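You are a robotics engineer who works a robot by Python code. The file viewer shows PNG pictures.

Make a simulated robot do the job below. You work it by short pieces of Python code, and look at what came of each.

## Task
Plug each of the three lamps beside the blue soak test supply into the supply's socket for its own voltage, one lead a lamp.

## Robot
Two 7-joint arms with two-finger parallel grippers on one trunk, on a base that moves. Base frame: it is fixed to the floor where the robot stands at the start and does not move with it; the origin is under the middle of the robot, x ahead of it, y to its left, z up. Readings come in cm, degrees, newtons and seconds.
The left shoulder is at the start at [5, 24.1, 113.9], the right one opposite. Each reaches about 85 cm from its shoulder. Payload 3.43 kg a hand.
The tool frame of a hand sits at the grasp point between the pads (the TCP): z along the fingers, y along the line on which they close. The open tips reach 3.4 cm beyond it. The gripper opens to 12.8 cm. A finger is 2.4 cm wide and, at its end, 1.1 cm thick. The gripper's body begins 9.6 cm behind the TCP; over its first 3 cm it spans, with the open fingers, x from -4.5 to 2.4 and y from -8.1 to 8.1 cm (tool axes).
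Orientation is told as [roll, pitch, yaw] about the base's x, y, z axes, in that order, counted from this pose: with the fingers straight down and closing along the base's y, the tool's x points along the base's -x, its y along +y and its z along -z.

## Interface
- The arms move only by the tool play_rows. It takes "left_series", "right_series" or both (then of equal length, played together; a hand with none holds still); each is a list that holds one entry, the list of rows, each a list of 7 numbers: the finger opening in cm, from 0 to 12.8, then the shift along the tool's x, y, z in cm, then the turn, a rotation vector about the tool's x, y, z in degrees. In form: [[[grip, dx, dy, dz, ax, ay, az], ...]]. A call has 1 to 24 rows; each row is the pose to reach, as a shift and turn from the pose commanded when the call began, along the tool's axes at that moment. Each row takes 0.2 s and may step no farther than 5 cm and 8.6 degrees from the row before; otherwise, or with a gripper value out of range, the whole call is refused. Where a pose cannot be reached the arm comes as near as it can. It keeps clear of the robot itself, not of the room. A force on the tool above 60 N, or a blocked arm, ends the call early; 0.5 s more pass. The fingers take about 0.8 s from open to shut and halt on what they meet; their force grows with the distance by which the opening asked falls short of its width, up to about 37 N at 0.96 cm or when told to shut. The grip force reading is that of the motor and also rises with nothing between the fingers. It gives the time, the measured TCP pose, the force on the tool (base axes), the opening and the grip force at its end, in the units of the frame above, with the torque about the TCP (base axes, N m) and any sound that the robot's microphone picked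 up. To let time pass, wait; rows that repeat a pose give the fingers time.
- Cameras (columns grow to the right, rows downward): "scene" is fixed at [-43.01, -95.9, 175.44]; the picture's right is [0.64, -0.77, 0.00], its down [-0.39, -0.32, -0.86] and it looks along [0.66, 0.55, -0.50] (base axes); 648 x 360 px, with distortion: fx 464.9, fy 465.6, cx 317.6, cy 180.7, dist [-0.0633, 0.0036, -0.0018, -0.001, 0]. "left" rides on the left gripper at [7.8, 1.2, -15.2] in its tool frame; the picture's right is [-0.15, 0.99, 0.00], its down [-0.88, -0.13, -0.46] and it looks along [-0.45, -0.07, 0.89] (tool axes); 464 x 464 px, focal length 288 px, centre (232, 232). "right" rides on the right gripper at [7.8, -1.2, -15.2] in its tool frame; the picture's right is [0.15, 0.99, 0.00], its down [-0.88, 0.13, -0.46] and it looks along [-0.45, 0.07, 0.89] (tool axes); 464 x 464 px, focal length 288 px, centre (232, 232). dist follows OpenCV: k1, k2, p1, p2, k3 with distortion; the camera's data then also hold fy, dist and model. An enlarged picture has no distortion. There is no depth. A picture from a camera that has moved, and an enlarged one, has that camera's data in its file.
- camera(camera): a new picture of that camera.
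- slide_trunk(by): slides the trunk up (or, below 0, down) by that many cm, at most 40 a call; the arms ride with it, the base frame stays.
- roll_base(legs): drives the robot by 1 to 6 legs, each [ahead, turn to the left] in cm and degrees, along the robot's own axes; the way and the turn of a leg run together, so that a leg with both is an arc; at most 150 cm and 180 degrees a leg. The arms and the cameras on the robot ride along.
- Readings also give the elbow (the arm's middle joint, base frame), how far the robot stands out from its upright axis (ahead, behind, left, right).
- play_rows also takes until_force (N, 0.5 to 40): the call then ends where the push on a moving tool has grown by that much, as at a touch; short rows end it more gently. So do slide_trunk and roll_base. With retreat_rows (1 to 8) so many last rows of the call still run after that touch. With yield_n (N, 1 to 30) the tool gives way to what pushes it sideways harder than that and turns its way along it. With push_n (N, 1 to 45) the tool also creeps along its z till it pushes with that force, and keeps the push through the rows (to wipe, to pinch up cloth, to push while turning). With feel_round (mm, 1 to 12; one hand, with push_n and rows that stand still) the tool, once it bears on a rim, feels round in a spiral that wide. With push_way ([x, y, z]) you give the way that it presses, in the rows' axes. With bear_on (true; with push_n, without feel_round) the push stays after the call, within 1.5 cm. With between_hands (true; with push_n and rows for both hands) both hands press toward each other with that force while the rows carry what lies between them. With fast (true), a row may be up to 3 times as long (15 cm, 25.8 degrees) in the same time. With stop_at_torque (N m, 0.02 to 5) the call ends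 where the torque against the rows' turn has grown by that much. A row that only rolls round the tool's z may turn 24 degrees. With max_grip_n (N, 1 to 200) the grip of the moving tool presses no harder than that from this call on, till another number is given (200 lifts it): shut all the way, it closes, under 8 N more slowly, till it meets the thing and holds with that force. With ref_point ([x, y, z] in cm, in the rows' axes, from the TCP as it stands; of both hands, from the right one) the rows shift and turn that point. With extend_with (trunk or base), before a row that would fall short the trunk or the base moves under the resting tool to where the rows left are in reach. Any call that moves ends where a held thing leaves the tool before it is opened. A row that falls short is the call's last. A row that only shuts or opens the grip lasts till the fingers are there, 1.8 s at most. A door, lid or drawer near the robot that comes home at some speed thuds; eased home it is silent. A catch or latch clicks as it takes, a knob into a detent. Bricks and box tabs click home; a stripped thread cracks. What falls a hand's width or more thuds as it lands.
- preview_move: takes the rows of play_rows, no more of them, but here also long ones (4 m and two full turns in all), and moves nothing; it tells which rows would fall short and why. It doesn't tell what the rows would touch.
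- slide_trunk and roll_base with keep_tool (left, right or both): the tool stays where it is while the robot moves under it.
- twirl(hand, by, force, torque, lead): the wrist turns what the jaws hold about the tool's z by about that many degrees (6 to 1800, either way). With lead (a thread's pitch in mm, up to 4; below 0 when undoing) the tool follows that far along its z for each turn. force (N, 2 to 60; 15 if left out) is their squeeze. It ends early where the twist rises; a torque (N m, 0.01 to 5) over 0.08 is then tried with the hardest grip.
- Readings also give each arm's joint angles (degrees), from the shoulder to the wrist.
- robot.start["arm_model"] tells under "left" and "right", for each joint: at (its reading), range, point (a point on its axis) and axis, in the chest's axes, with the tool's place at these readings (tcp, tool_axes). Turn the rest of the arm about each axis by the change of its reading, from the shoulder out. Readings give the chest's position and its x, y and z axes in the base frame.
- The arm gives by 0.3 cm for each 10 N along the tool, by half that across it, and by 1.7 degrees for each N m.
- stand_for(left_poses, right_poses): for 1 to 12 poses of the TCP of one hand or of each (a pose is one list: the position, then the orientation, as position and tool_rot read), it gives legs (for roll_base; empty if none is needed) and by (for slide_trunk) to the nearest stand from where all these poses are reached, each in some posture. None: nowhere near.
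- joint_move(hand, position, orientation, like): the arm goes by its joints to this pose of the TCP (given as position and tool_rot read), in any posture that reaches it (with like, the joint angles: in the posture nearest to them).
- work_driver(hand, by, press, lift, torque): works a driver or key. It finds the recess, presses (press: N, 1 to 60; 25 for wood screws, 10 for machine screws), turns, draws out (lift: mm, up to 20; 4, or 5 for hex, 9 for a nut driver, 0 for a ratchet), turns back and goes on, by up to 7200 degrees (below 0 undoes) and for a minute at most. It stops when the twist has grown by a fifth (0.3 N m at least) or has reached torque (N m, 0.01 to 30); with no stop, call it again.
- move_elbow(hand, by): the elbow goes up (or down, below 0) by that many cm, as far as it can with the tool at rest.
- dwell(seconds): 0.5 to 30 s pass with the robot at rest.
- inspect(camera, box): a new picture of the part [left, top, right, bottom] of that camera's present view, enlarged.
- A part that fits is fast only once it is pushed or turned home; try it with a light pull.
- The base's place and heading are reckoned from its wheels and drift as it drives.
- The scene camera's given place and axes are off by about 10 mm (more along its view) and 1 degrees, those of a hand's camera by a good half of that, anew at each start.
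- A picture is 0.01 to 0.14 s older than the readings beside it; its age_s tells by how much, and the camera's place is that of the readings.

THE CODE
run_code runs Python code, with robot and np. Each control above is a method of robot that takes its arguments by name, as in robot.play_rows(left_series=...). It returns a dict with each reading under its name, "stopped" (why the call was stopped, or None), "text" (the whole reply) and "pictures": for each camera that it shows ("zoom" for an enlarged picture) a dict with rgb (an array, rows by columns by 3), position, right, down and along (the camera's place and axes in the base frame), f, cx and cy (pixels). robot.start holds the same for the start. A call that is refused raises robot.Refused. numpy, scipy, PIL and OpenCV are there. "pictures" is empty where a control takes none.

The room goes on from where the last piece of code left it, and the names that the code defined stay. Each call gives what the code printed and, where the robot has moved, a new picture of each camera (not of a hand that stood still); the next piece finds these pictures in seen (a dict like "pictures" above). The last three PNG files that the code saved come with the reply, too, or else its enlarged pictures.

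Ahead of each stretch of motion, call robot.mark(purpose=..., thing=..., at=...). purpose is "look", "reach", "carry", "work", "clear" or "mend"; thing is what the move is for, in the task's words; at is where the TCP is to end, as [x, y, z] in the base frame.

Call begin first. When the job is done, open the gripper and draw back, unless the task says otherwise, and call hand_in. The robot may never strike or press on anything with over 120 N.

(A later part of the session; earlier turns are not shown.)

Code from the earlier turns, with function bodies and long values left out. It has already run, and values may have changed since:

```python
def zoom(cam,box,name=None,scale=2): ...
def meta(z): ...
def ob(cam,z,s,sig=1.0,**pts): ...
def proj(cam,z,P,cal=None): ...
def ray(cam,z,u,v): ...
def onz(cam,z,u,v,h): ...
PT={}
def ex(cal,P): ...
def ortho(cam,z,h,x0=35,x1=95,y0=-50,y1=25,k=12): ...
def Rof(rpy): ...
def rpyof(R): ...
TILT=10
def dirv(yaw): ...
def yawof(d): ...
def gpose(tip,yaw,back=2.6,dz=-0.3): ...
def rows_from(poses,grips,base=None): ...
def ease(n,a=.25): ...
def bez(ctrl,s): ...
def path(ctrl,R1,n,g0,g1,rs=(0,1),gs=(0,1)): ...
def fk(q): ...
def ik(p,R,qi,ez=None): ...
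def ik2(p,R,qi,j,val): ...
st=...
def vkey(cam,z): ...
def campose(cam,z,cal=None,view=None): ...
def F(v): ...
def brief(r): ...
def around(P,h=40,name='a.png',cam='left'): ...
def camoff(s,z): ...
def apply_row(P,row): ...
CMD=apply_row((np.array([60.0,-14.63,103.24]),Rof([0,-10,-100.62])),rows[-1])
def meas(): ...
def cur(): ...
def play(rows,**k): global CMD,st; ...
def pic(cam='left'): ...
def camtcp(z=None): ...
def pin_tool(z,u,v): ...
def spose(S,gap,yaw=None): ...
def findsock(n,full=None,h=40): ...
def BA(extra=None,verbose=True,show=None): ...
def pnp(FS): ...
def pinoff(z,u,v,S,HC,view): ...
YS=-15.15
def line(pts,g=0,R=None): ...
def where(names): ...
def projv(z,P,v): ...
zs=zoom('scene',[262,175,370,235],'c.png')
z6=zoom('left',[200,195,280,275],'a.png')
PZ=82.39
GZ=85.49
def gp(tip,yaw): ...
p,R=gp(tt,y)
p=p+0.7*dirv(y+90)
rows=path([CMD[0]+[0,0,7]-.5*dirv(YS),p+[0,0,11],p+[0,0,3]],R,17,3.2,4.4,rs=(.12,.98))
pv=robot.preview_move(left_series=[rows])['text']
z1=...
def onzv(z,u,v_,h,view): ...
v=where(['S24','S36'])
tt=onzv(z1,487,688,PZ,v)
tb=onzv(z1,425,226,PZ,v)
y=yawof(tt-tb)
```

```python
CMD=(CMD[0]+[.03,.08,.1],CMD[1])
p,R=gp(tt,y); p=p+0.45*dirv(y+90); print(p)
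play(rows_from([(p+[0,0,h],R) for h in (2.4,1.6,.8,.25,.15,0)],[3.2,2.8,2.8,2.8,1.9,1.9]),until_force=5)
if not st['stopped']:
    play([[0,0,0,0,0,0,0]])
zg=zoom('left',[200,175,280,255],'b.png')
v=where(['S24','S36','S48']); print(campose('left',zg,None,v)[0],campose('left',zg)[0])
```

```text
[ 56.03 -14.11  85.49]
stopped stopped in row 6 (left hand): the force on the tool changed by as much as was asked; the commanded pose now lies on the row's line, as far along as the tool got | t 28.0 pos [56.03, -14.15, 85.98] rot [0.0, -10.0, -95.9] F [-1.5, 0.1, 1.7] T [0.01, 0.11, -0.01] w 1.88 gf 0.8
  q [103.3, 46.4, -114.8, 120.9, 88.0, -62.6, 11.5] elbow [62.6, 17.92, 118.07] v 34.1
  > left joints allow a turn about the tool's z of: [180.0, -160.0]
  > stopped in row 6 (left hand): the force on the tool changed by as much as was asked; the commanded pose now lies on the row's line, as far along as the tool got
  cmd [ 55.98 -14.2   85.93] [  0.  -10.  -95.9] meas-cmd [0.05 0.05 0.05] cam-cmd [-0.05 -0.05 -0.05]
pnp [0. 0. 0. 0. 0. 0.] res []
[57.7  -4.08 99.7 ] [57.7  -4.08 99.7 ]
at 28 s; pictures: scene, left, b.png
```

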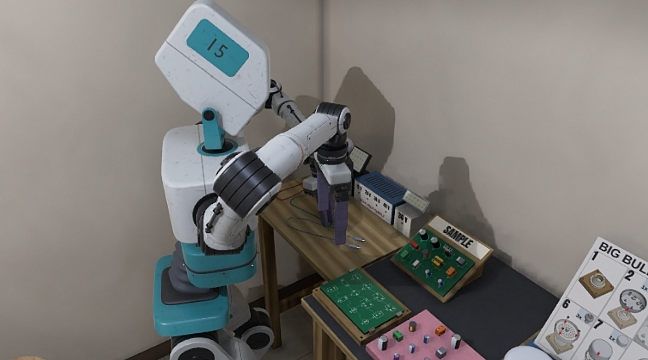

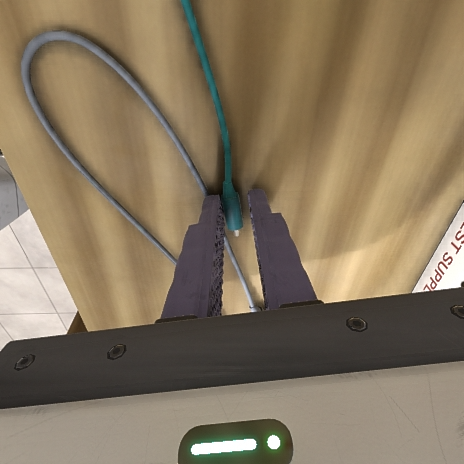

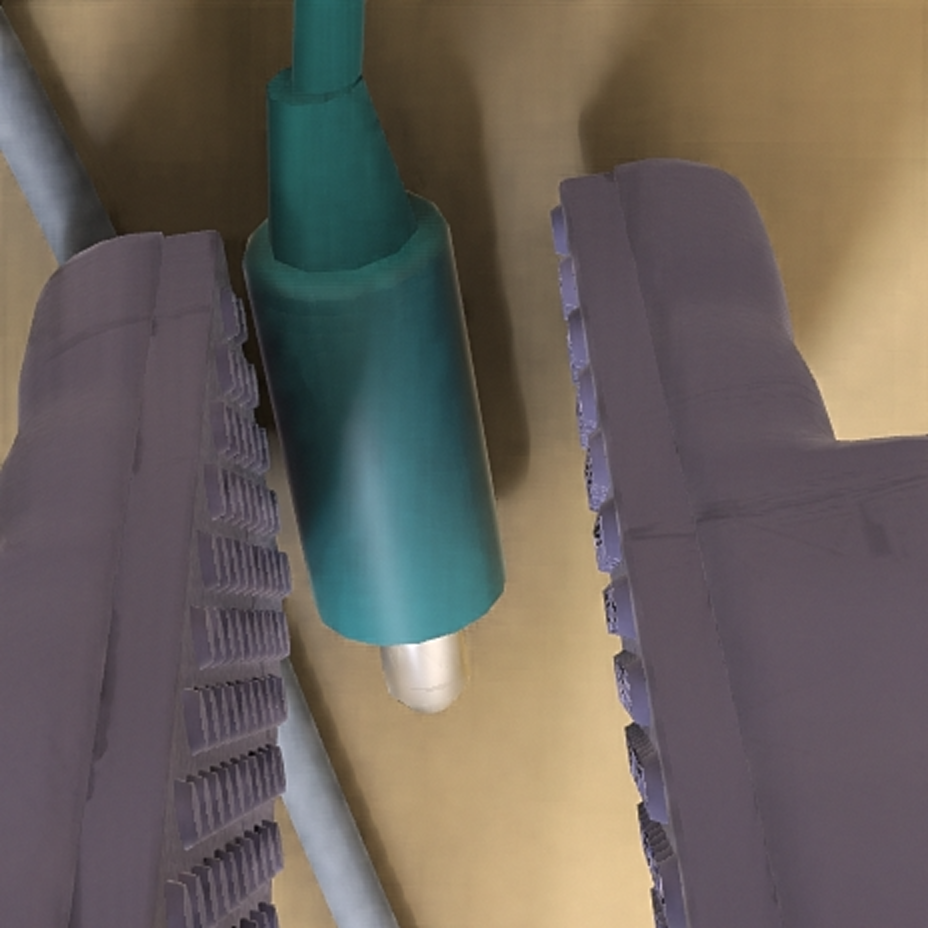

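```python
R=CMD[1]; l=dirv(y+90); p0=CMD[0]
robot.mark(purpose='reach',thing='teal lead, second plug',at=F(p0+.8*l+[0,0,-.33]))
play(rows_from([(p0+a*l+[0,0,h],R) for a,h in ((.25,.08),(.7,.05),(.8,-.1),(.8,-.33))],[1.9]*4),until_force=6)
zg0=zoom('left',[200,175,280,255],'b.png'); print(campose('left',zg0)[0])
```

```text
stopped None | t 29.1 pos [56.74, -14.28, 85.94] rot [-0.1, -10.1, -95.7] F [-1.3, -1.0, 5.5] T [0.0, 0.18, 0.04] w 1.91 gf 0.9
  q [102.9, 46.9, -114.7, 119.5, 88.7, -62.6, 9.5] elbow [62.48, 17.76, 118.08] v 33.9
  > left joints allow a turn about the tool's z of: [180.0, -160.0]
  cmd [ 56.78 -14.29  85.6 ] [  0.  -10.  -95.9] meas-cmd [-0.04  0.01  0.34] cam-cmd [-0.04 -0.06  0.28]
[58.5  -4.14 99.69]
at 29 s; pictures: scene, left, b.png
```

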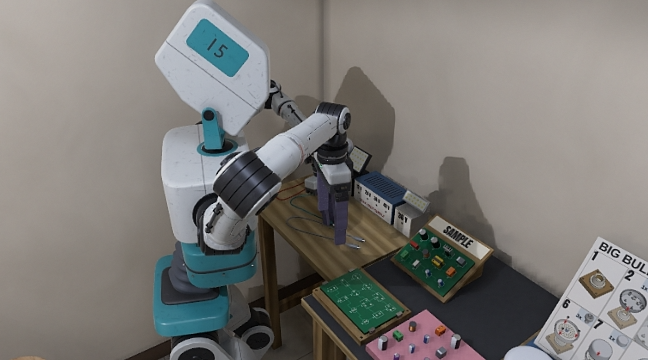

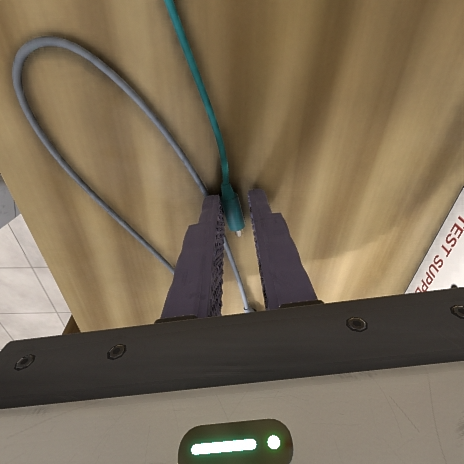

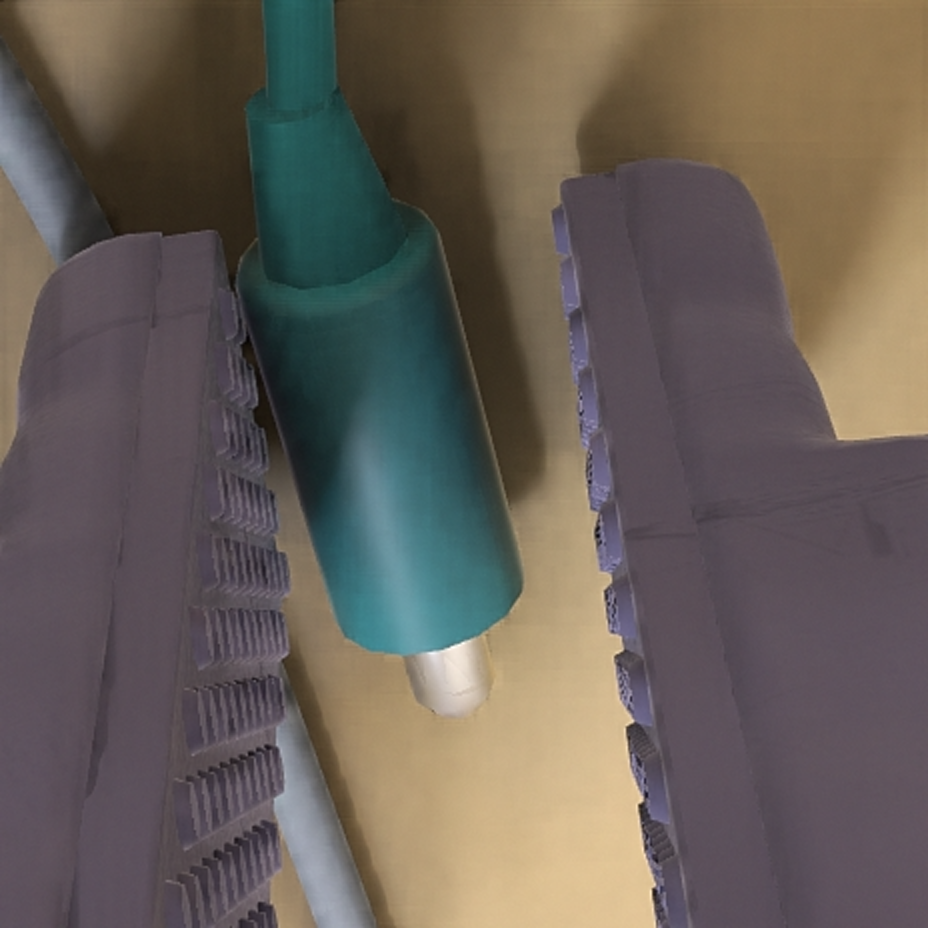

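```python
R=CMD[1]; p0=CMD[0]
robot.mark(purpose='mend',thing='teal lead, second plug: get the finger off the grey lead',at=F(p0+1.2*l))
play(rows_from([(p0+[0,0,.6],R)],[1.9]))
print(campose('left',pic())[0])
if meas()[0][2]>86.05:
    play(rows_from([(p0+a*l+[0,0,.6],R) for a in (.4,.9,1.2)],[1.9]*3),until_force=6)
zg0=zoom('left',[190,165,290,265],'b.png'); print(campose('left',zg0)[0])
```

```text
stopped None | t 29.6 pos [56.89, -14.12, 86.11] rot [0.0, -10.0, -95.8] F [0.4, 0.3, 0.0] T [0.01, -0.01, 0.0] w 1.89 gf 0.1
  q [103.3, 47.1, -114.4, 119.7, 89.1, -63.1, 9.4] elbow [62.31, 17.89, 118.04] v 34.0
  > left joints allow a turn about the tool's z of: [180.0, -160.0]
  cmd [ 56.78 -14.29  86.2 ] [  0.  -10.  -95.9] meas-cmd [ 0.11  0.17 -0.09] cam-cmd [-0.06  0.01 -0.09]
[58.47 -4.09 99.93]
stopped None | t 30.7 pos [57.96, -14.39, 86.18] rot [0.1, -10.1, -95.9] F [0.1, 0.4, 0.7] T [-0.01, 0.0, 0.0] w 1.89 gf 0.0
  q [103.0, 47.4, -114.1, 117.5, 90.0, -63.3, 6.7] elbow [62.54, 18.28, 118.01] v 34.4
  > left joints allow a turn about the tool's z of: [170.0, -160.0]
  cmd [ 57.97 -14.41  86.2 ] [  0.  -10.  -95.9] meas-cmd [-0.01  0.02 -0.02] cam-cmd [0.1  0.08 0.01]
[ 59.82  -4.12 100.01]
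at 31 s; pictures: scene, left, b.png
```

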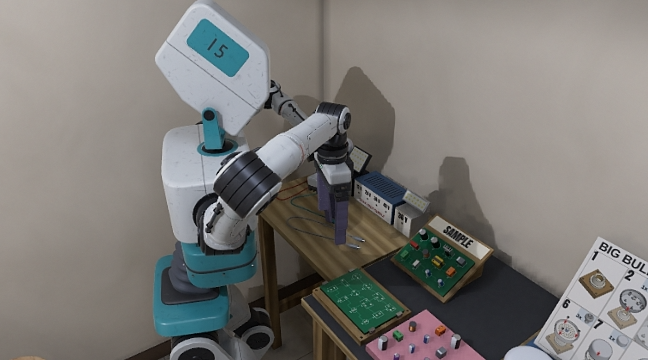

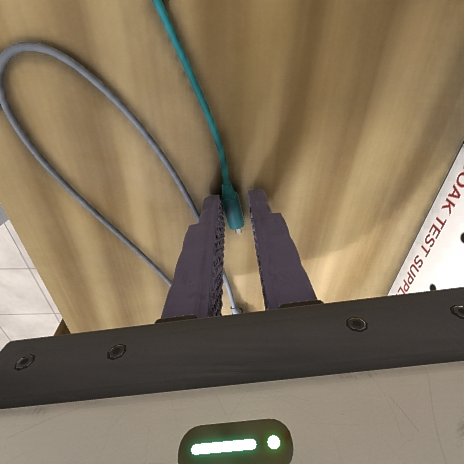

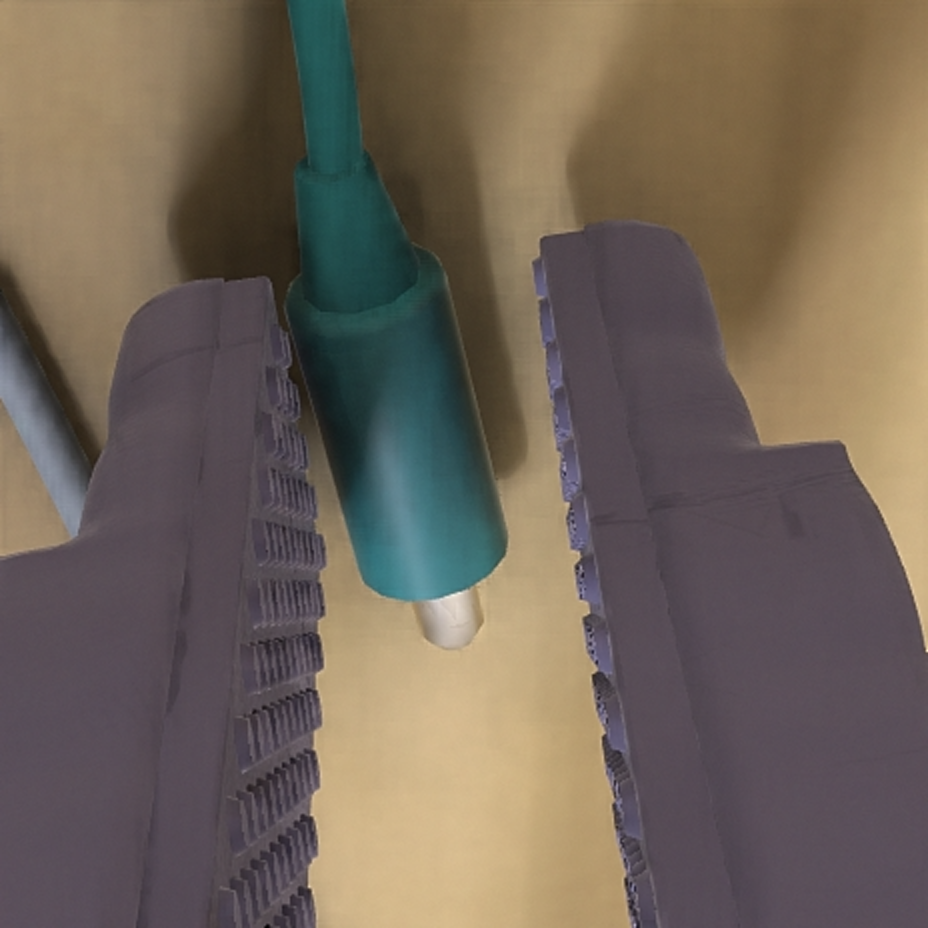

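```python
tt=onz('left',zg0,456/2,642/2,PZ); tb=onz('left',zg0,334/2,167/2,PZ); y=yawof(tt-tb); print(tt,tb,y)
p,R=gp(tt,y); p[2]=85.6; p=p-(camtcp()-CMD[0])*[1,1,0]+.2*dirv(y+90); print(p,CMD[0])
robot.mark(purpose='reach',thing='teal lead, second plug',at=F(p))
play(path([p],R,3,1.9,1.9),until_force=5)
if not st['stopped']: play([[0,0,0,0,0,0,0]])
zg=zoom('left',[200,175,280,255],'b.png'); print(campose('left',zg)[0])
v=where(['S24','S36','S48']); print(campose('left',zg,None,v)[0])
```

```text
[ 57.61 -17.4   82.39] [ 57.76 -12.93  82.39] -91.95216248795377
[ 57.81 -14.31  85.6 ] [ 57.97 -14.41  86.2 ]
stopped None | t 31.7 pos [57.8, -14.38, 85.63] rot [-0.1, -10.0, -92.0] F [-1.0, 0.0, -0.2] T [-0.04, 0.01, -0.02] w 1.89 gf 0.1
  q [102.4, 47.1, -114.5, 118.4, 88.1, -62.8, 12.1] elbow [62.6, 18.01, 117.74] v 34.2
  > left joints allow a turn about the tool's z of: [180.0, -160.0]
  cmd [ 57.81 -14.31  85.6 ] [  0.   -10.   -91.95] meas-cmd [-0.01 -0.07  0.03] cam-cmd [-0.12 -0.05  0.02]
stopped None | t 32.5 pos [57.79, -14.37, 85.65] rot [0.0, -10.0, -92.0] F [0.4, 0.4, 0.1] T [0.01, -0.02, 0.0] w 1.09 gf 36.9
  q [102.5, 47.1, -114.5, 118.4, 88.1, -62.9, 12.1] elbow [62.6, 18.01, 117.74] v 34.2
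  > left_mean force: [-0.21, 0.22, 0.2]
  > left joints allow a turn about the tool's z of: [180.0, -160.0]
  cmd [ 57.81 -14.31  85.6 ] [  0.   -10.   -91.95] meas-cmd [-0.02 -0.06  0.05] cam-cmd [-0.09 -0.05  0.04]
[58.79 -4.08 99.45]
pnp [0. 0. 0. 0. 0. 0.] res []
[58.79 -4.08 99.45]
at 33 s; pictures: scene, left, b.png
```

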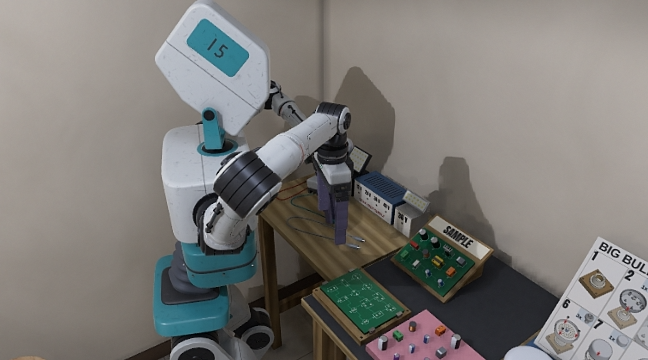

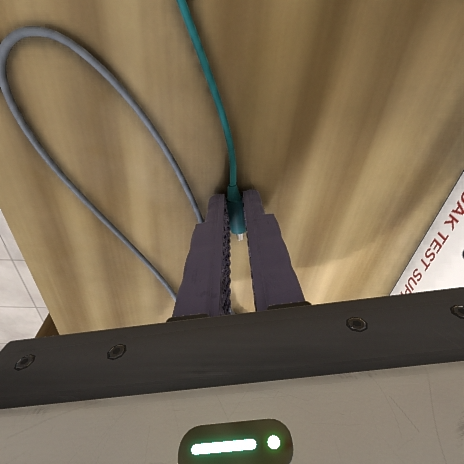

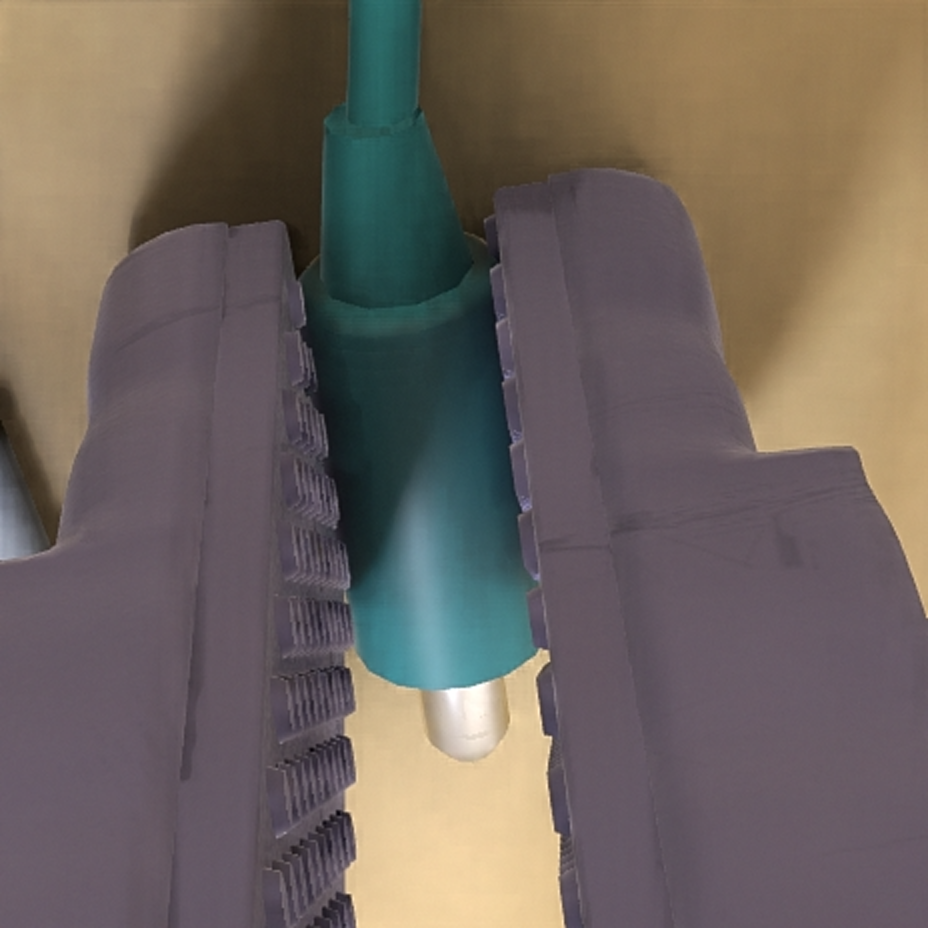

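```python
PIN=pin_tool(zg,466,718); print(PIN)
p,R=spose(PT['S12'],0.7); print(p)
rows=path([CMD[0]+[0,0,5],p-4*dirv(YS)+[0,0,1],p],R,15,0,0,rs=(0.08,0.97))
pv=robot.preview_move(left_series=[rows])['text']; print(pv)
if 'short' not in pv:
    robot.mark(purpose='carry',thing="teal lead to the supply's 12 V socket",at=F(p))
    play(rows)
    v=where(['S12','S24','S36','S48','L24'])
    z1=zoom('left',[200,195,280,275],'a.png'); print(projv(z1,PT['S12'],v))
    o=pinoff(z1,465,486,PT['S12'],17.0,v)
    zs=around(PT['S12'],name='b.png',cam='scene')
```

```text
[-2.29 -0.15  3.7 ]
[ 69.59 -13.36  88.96]
every row is in reach
stopped None | t 35.8 pos [69.58, -13.35, 88.94] rot [0.1, -10.1, -14.9] F [0.2, -0.4, 1.0] T [0.04, -0.01, -0.05] w 1.09 gf 37.2
  q [106.9, 43.9, -115.2, 101.7, 89.3, -72.1, 75.7] elbow [62.49, 16.76, 120.04] v 32.9
  > left joints allow a turn about the tool's z of: [240.0, -90.0]
  cmd [ 69.59 -13.36  88.96] [  0.   -10.   -15.15] meas-cmd [-0.01  0.01 -0.02] cam-cmd [ 0.03  0.09 -0.01]
S12 found [233.62 238.24] off [3.12 5.61] area 1.03
S24 found [238.43 234.99] off [3.75 5.47] area 1.01
S36 found [234.5  235.75] off [4.21 5.22] area 1.02
S48 found [238.97 235.38] off [4.44 5.24] area 1.02
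pnp [-0.04 -0.07 -0.03  0.02 -0.02  0.  ] res [ 0.16 -0.1  -0.12 -0.06 -0.18  0.11  0.07 -0.06]
[467.5  603.92]
gap, left, up [ 0.75 -0.11 -0.02]
at 36 s; pictures: scene, left, a.png, b.png
```

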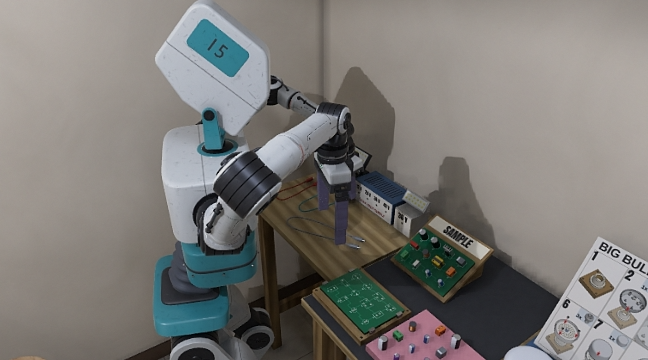

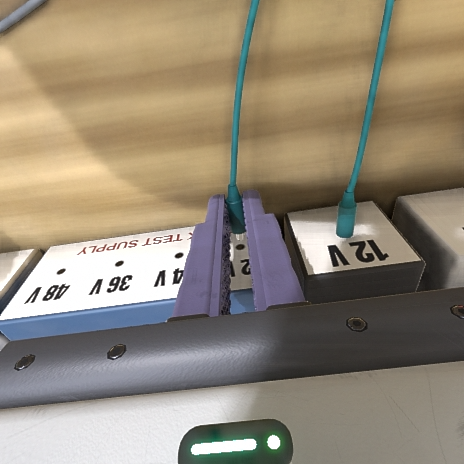

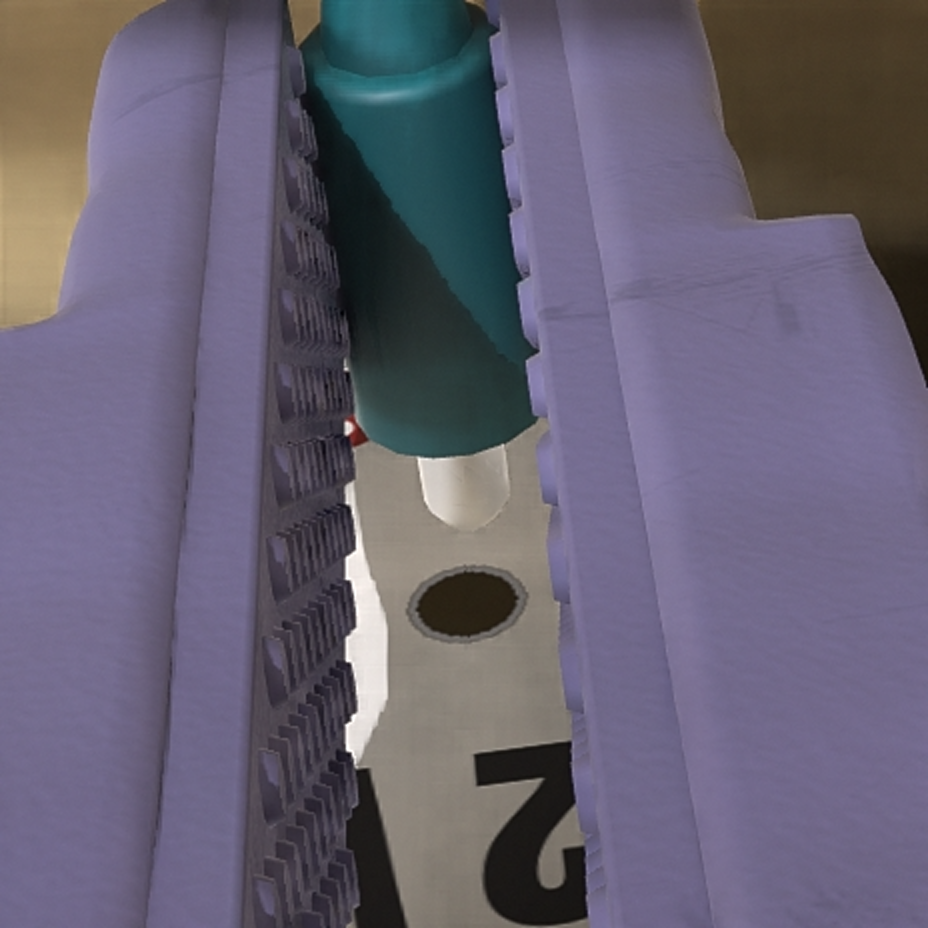

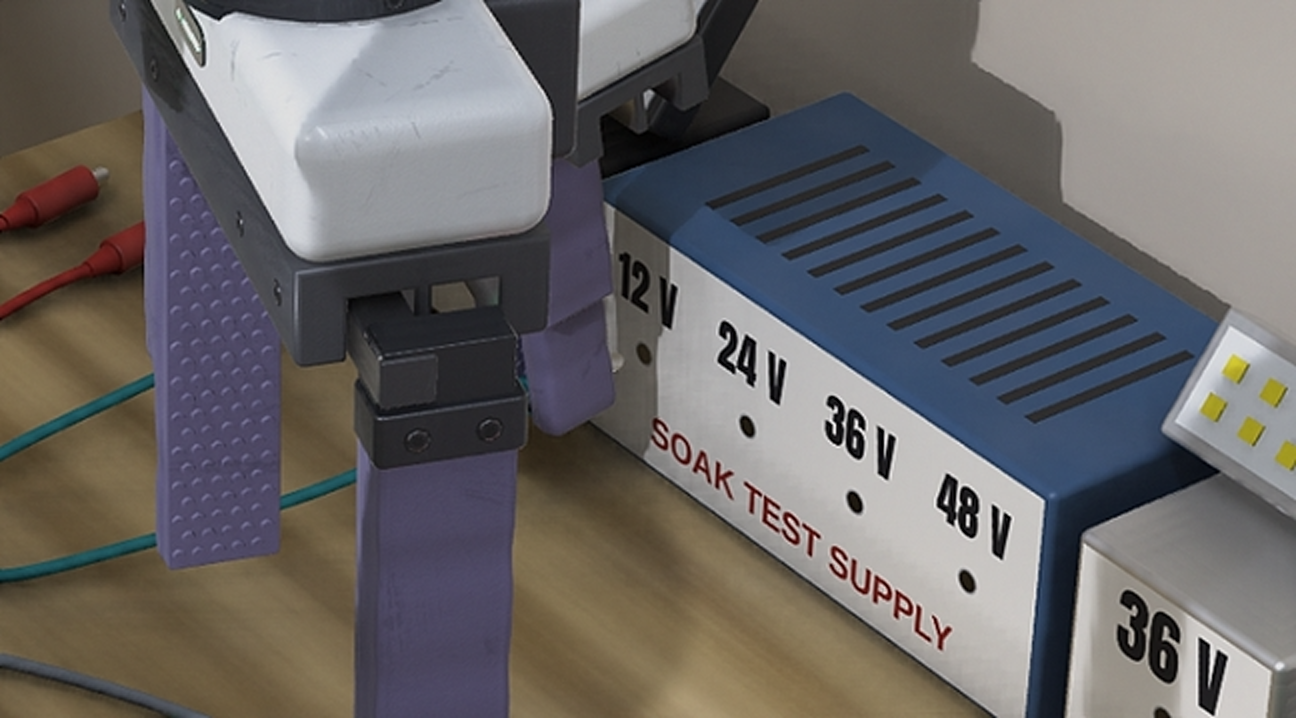

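```python
def insert(o,what,push=2.0):
    global IB
    IB=CMD[0]+o[0]*dirv(YS)+o[1]*dirv(YS+90)+[0,0,o[2]]
    robot.mark(purpose='work',thing=what,at=F(IB+.95*dirv(YS)))
    def P(a): return (IB+a*dirv(YS),Rof([0,-TILT-.8*np.clip((a-.7)/1.3,0,1.3),YS]))
    play(rows_from([P(a) for a in (-o[0]*.7,-o[0]*.3,.05,.35)],[0]*4),until_force=6)
    f=np.array(st['left_force'])@dirv(YS)
    if st['stopped'] or f<-3: print('blocked early',f); return False
    play(rows_from([P(a) for a in np.linspace(.7,push,5)],[0]*5),until_force=27)
    return 'snap' in st['text']
def tug(what,a=.75):
    robot.mark(purpose='work',thing='light pull on the '+what,at=F(IB+.95*dirv(YS)))
    play(rows_from([(IB+b*dirv(YS),Rof([0,t,YS])) for b,t in ((1.45,-10.4),(1.0,-10),(a,-10))],[0]*3))
    print('pull',np.array(st['left_force'])@dirv(YS))
ok=insert(o,"teal plug into the supply's 12 V socket")
z5=zoom('left',[200,195,280,275],'a.png')
if ok:
    tug("teal plug in the supply")
    z6=zoom('left',[200,195,280,275],'b.png')
    v=where(['S24','S36','S48']); print(projv(z6,PT['S12'],v))
zs=zoom('scene',[270,195,378,255],'c.png')
```

```text
stopped None | t 37.1 pos [70.6, -13.65, 88.75] rot [0.2, -10.0, -15.0] F [-3.1, 2.5, 0.4] T [0.03, 0.09, 0.03] w 1.09 gf 37.1
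  q [106.1, 43.0, -114.8, 98.8, 89.9, -72.2, 73.7] elbow [62.66, 16.07, 119.63] v 32.3
  > left joints allow a turn about the tool's z of: [240.0, -100.0]
  cmd [ 70.62 -13.76  88.94] [  0.   -10.   -15.15] meas-cmd [-0.02  0.11 -0.19] cam-cmd [-0.03  0.06  0.06]
blocked early -3.645626641550911
at 37 s; pictures: scene, left, a.png, c.png
```

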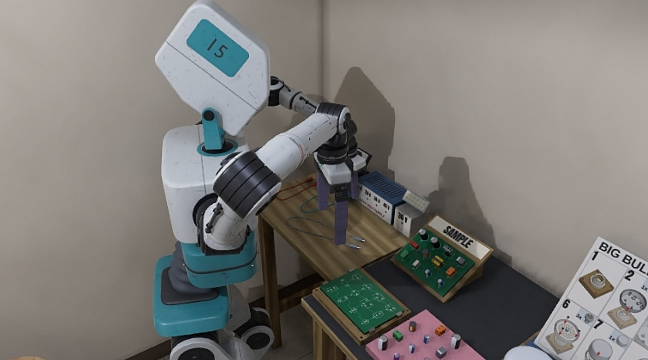

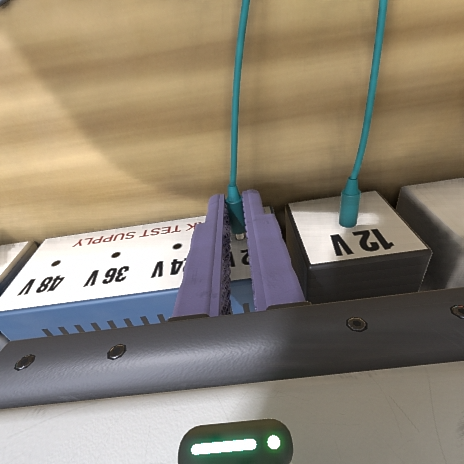

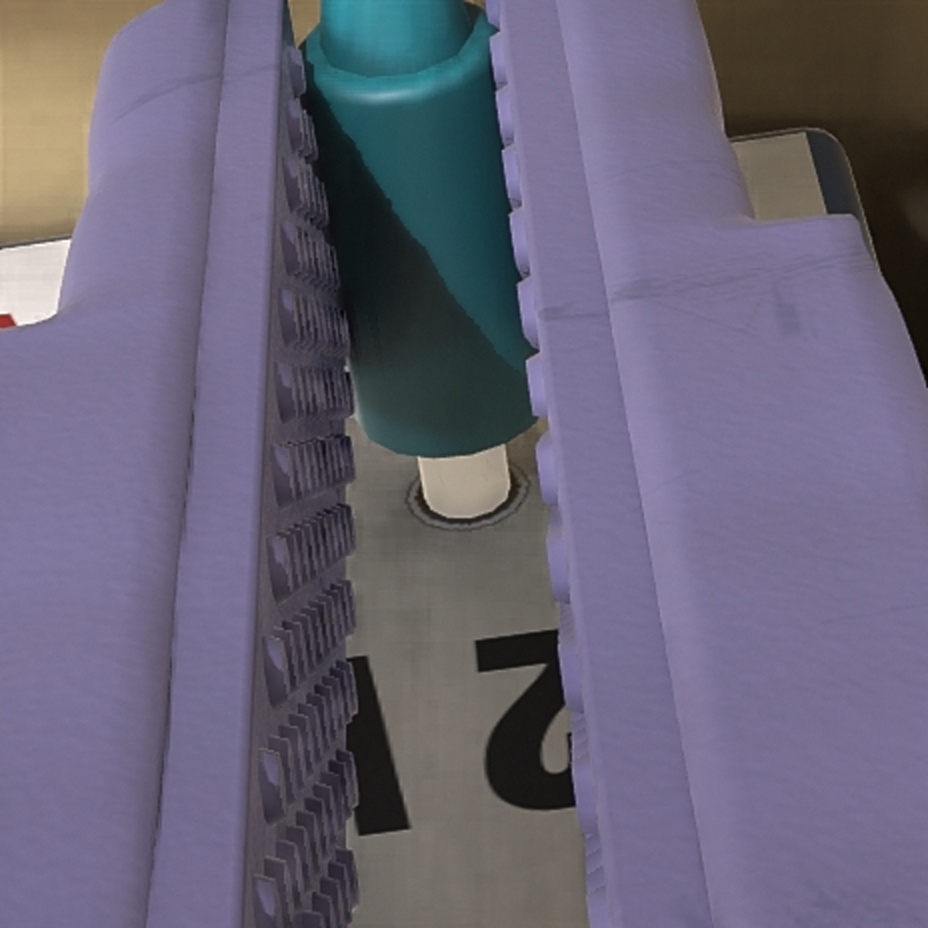

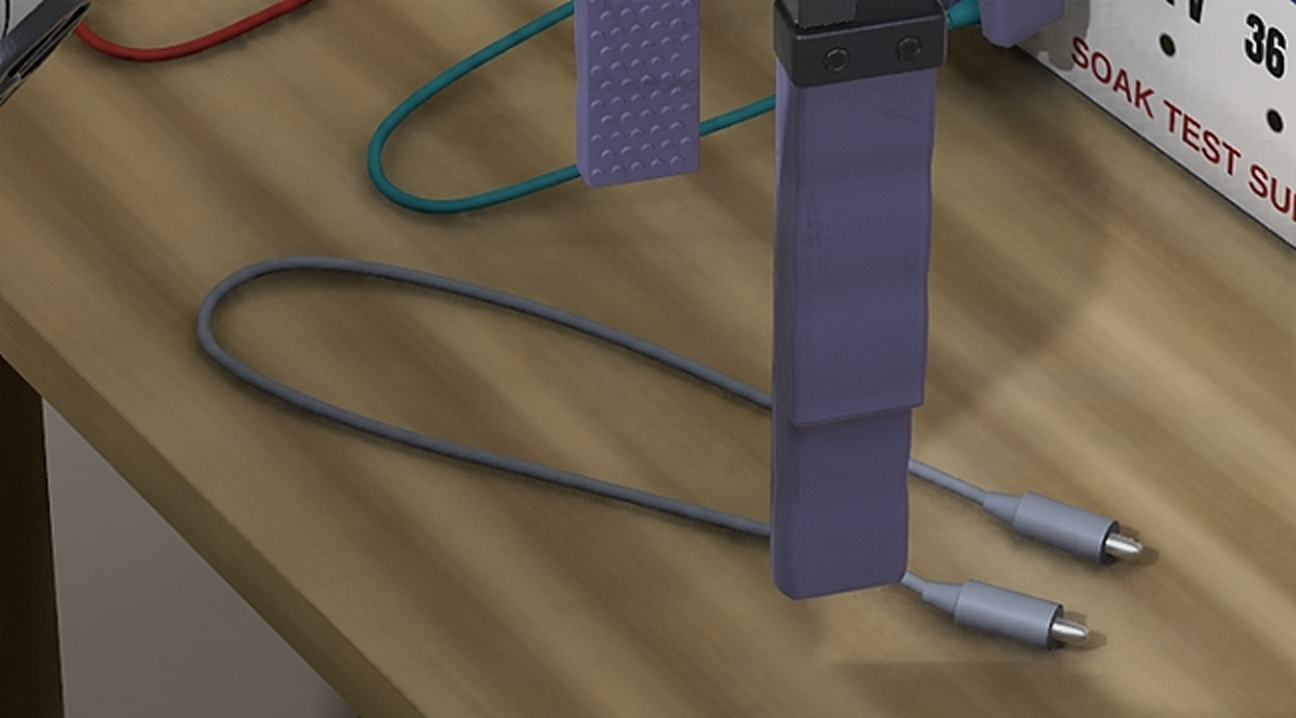

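```python
def PI(a): return (IB+a*dirv(YS),Rof([0,-TILT-.8*np.clip((a-.4)/1.6,0,1.3),YS]))
play(rows_from([PI(a) for a in np.linspace(.7,2.1,5)],[0]*5),until_force=24)
z5=zoom('left',[200,195,280,275],'a.png')
if 'snap' in st['text']:
    tug("teal plug in the supply")
    z6=zoom('left',[200,195,280,275],'b.png')
    v=where(['S24','S36','S48']); print(projv(z6,PT['S12'],v))
```

```text
stopped None | t 38.4 pos [71.32, -13.91, 88.88] rot [0.4, -9.2, -15.0] F [-19.3, 9.5, 2.7] T [0.26, 0.55, 0.09] w 1.09 gf 36.8
  q [105.3, 42.1, -114.2, 95.4, 91.4, -72.7, 71.0] elbow [62.78, 15.73, 119.22] v 32.0
  > left joints allow a turn about the tool's z of: [240.0, -100.0]
  > heard: snap
  cmd [ 72.31 -14.22  88.94] [ -0.   -10.85 -15.15] meas-cmd [-0.99  0.31 -0.06] cam-cmd [-0.98  0.36  0.12]
stopped None | t 39.3 pos [71.25, -13.8, 88.86] rot [0.1, -10.3, -14.8] F [4.2, 0.7, -0.2] T [0.01, -0.08, 0.05] w 1.09 gf 37.1
  q [105.5, 42.9, -114.2, 97.8, 89.4, -72.3, 73.2] elbow [62.81, 16.01, 119.57] v 32.3
  > left joints allow a turn about the tool's z of: [240.0, -100.0]
  cmd [ 71.01 -13.87  88.94] [  0.   -10.   -15.15] meas-cmd [ 0.24  0.07 -0.08] cam-cmd [ 0.33 -0.   -0.03]
pull 3.8710858466891316
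S24 found [236.5 244.5] off [ 4.41 12.39] area 1.02
S36 found [238.32 242.38] off [ 5.28 12.4 ] area 1.03
S48 found [237.74 244.86] off [ 5.75 12.76] area 1.03
pnp [-0.04 -0.14 -0.03  0.05 -0.02  0.04] res [ 0.16  0.03 -0.2   0.07 -0.04 -0.33]
[455.17 396.67]
at 39 s; pictures: scene, left, a.png, b.png
```

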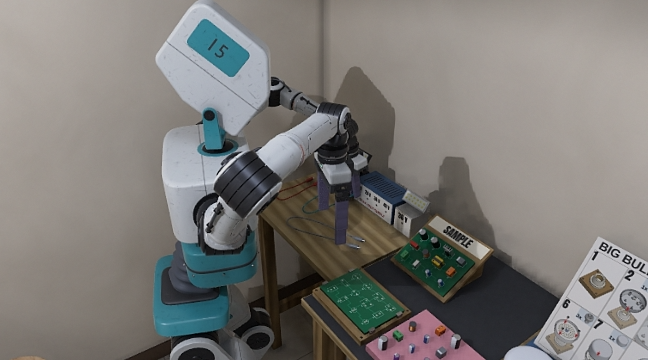

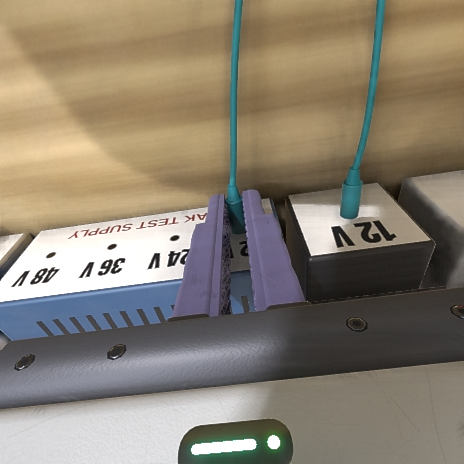

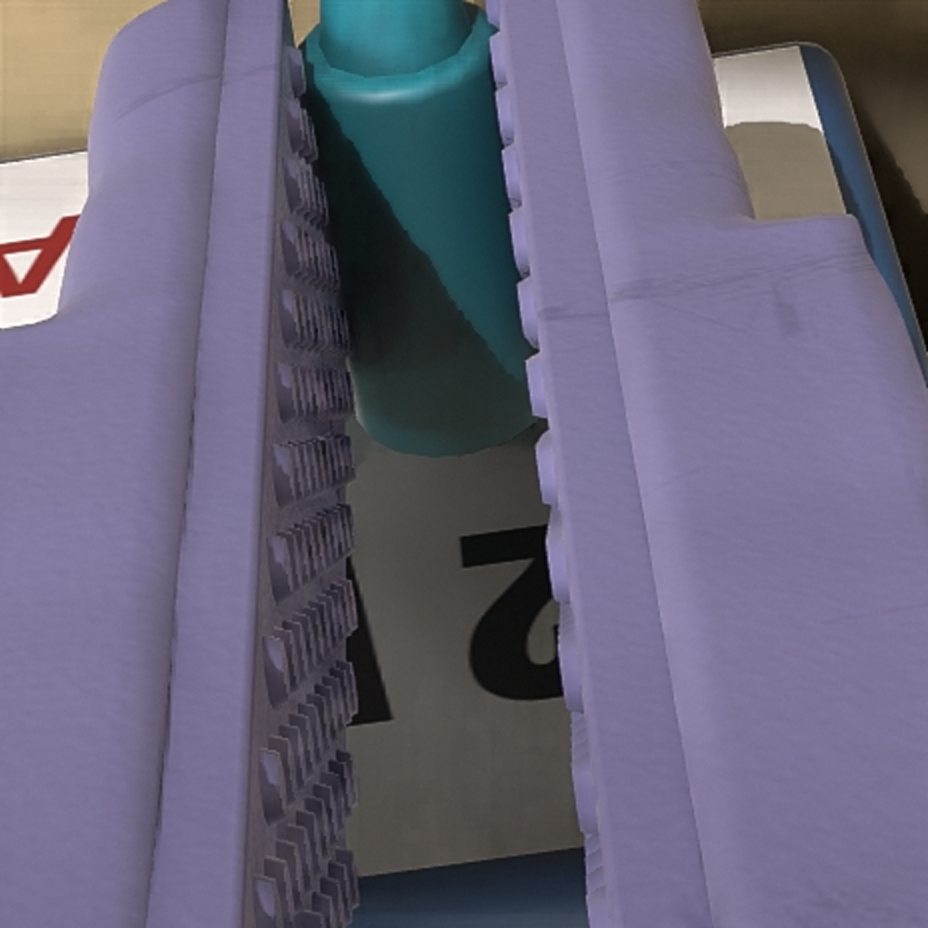

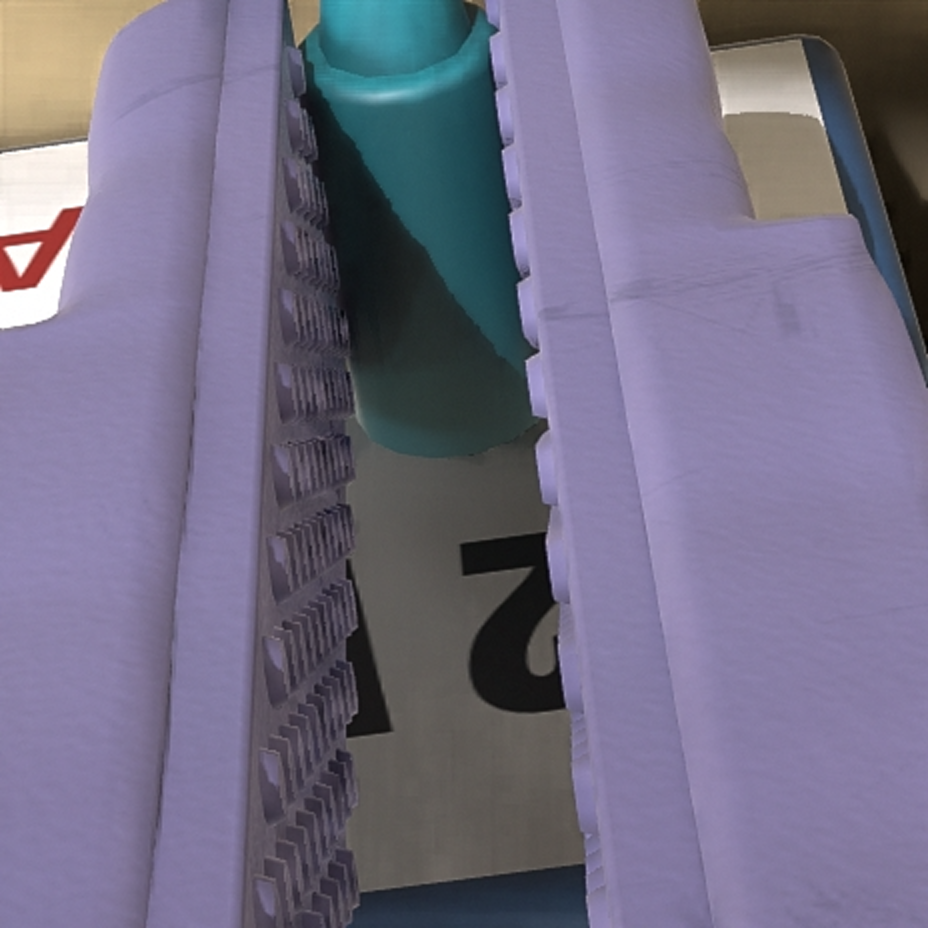

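```python
def release(what,w=3.0):
    robot.mark(purpose='clear',thing=what,at=F(CMD[0]))
    play([[w,0,0,0,0,0,0]])
tt=onz('scene',zs,1141/2,551/2,PZ); tb=onz('scene',zs,984/2,498/2,PZ); y=yawof(tt-tb); print(tt,tb,y)
GZ=85.6
p,R=gp(tt,y)
release('teal plug in the supply')
robot.mark(purpose='reach',thing='grey lead, first plug',at=F(p))
rows=path([CMD[0]+[0,0,7]-.5*dirv(YS),p+[0,0,10],p+[0,0,2]],R,14,3.0,3.2,rs=(.12,.98),gs=(0,.01))
pv=robot.preview_move(left_series=[rows])['text']; print(pv)
if 'short' not in pv:
    for r_ in rows: r_[0]=3.0
    play(rows)
    z1=around((tt+tb)/2,h=50,name='a.png'); print(2*proj('left',z1,tt),2*proj('left',z1,tb))
    zoom('scene',[330,140,438,200],'b.png')
```

```text
[ 55.87 -30.07  82.39] [ 55.01 -25.52  82.39] -79.31203821333105
stopped None | t 40.5 pos [71.25, -13.8, 88.86] rot [0.1, -10.3, -14.8] F [-0.5, 0.5, -0.1] T [-0.02, 0.0, -0.03] w 3.0 gf 0.1
  q [105.5, 42.9, -114.1, 97.6, 89.4, -72.2, 73.1] elbow [62.63, 15.79, 119.56] v 32.1
  > left_mean force: [0.2, -0.09, -0.06]
  > left joints allow a turn about the tool's z of: [240.0, -100.0]
  cmd [ 71.01 -13.87  88.94] [  0.   -10.   -15.15] meas-cmd [ 0.24  0.07 -0.08] cam-cmd [ 0.33 -0.   -0.03]
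every row is in reach
stopped None | t 43.8 pos [55.29, -26.71, 87.68] rot [0.1, -9.8, -79.2] F [-1.2, 0.0, 0.3] T [0.02, 0.01, -0.02] w 3.0 gf 0.1
  q [99.7, 23.6, -106.8, 100.8, 91.3, -67.4, 31.5] elbow [62.04, 5.13, 117.94] v 21.6
  > left joints allow a turn about the tool's z of: [200.0, -140.0]
  cmd [ 55.28 -26.94  87.6 ] [  0.   -10.   -79.31] meas-cmd [0.01 0.23 0.08] cam-cmd [-0.03  0.13  0.16]
[504.23 685.9 ] [427.87 204.45]
at 44 s; pictures: scene, left, a.png, b.png
```

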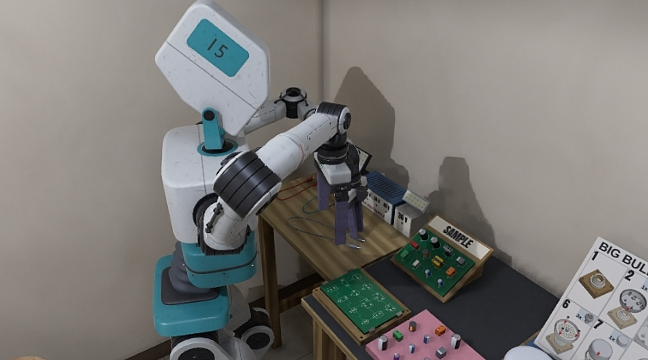

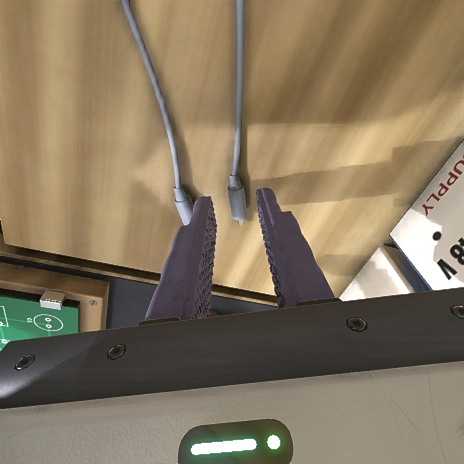

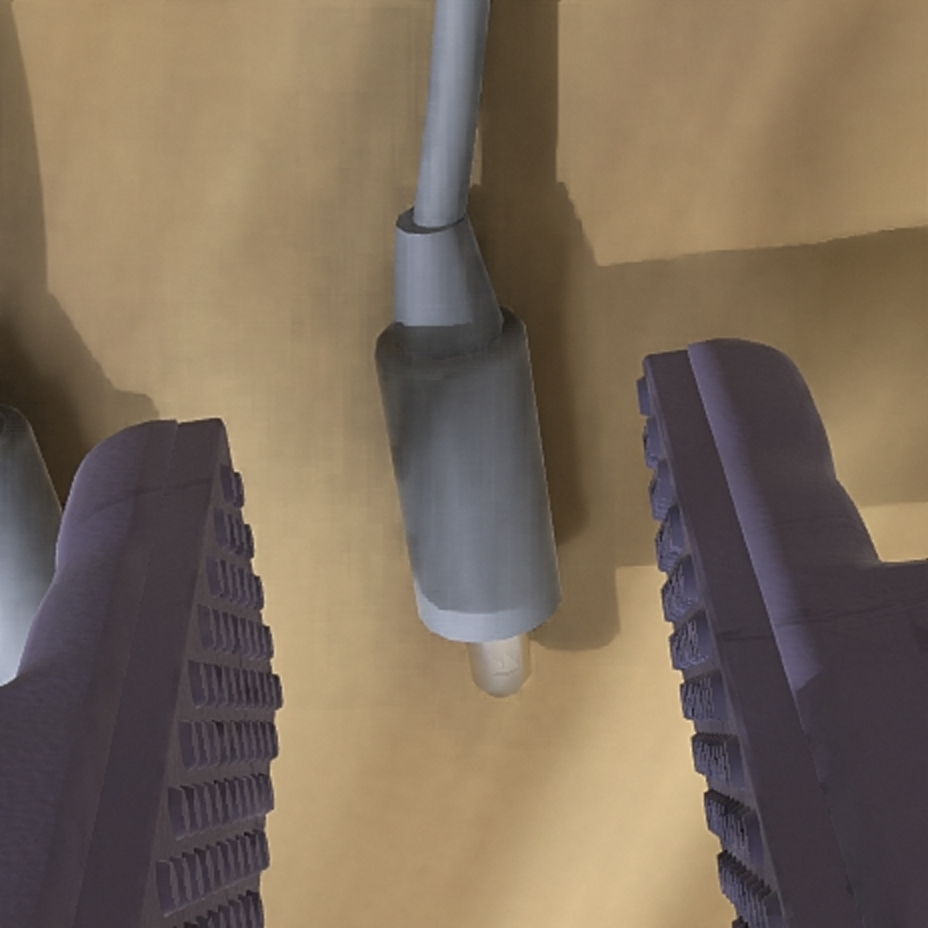

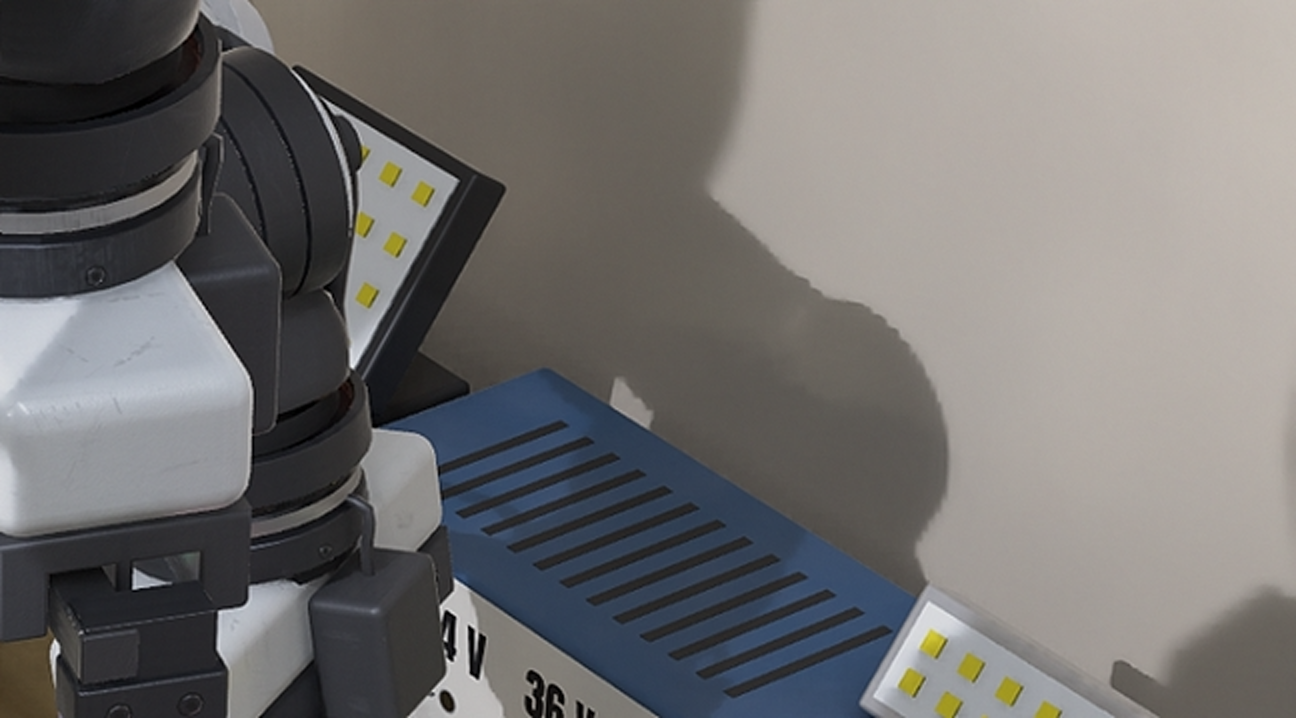

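```python
def grab(z,t,b,w=3.0,dz=0):
    global tt,tb,y,zg,HC
    tt=onz('left',z,t[0]/2,t[1]/2,PZ); tb=onz('left',z,b[0]/2,b[1]/2,PZ); y=yawof(tt-tb); print(tt,tb,y,np.linalg.norm(tt-tb))
    p,R=gp(tt,y); p=p-(camtcp()-CMD[0])*[.7,.7,0]+[0,0,dz]; print(p,CMD[0])
    play(path([p+[0,0,1],p],R,4,w,w),until_force=5)
    if not st['stopped']: play([[0,0,0,0,0,0,0]])
    zg=zoom('left',[200,175,280,255],'b.png')
    zc=campose('left',zg)[0][2]; zm=meas()[0][2]+13.81; HC=(zc+zm+CMD[0][2]+13.84)/3-82.44; print('cam z',zc,zm,'HC',HC)
grab(z1,(502,690),(432,220),dz=-.03)
```

```text
[ 55.85 -30.11  82.39] [ 55.05 -25.65  82.39] -79.7900133132237 4.538762046317398
[ 55.31 -27.06  85.57] [ 55.28 -26.94  87.6 ]
stopped None | t 45.2 pos [55.42, -26.94, 85.7] rot [0.3, -10.1, -79.8] F [0.8, -0.2, -0.1] T [0.01, 0.0, 0.0] w 3.0 gf 0.1
  q [97.4, 23.2, -108.0, 100.4, 88.4, -65.5, 31.8] elbow [62.43, 5.21, 116.7] v 21.8
  > left joints allow a turn about the tool's z of: [200.0, -140.0]
  cmd [ 55.31 -27.06  85.57] [  0.   -10.   -79.79] meas-cmd [0.11 0.12 0.13] cam-cmd [ 0.01  0.17 -0.08]
stopped None | t 46.0 pos [55.42, -26.94, 85.69] rot [0.3, -10.1, -79.8] F [1.1, -0.5, -0.1] T [-0.01, 0.03, 0.01] w 1.08 gf 37.8
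  q [97.4, 23.2, -108.0, 100.4, 88.4, -65.5, 31.8] elbow [62.43, 5.21, 116.7] v 21.8
  > left_mean force: [0.12, 0.05, 0.01]
  > left joints allow a turn about the tool's z of: [200.0, -140.0]
  cmd [ 55.31 -27.06  85.57] [  0.   -10.   -79.79] meas-cmd [0.11 0.12 0.12] cam-cmd [ 0.01  0.17 -0.08]
cam z 99.29278727007402 99.5 HC 16.960929090024663
at 46 s; pictures: scene, left, b.png
```

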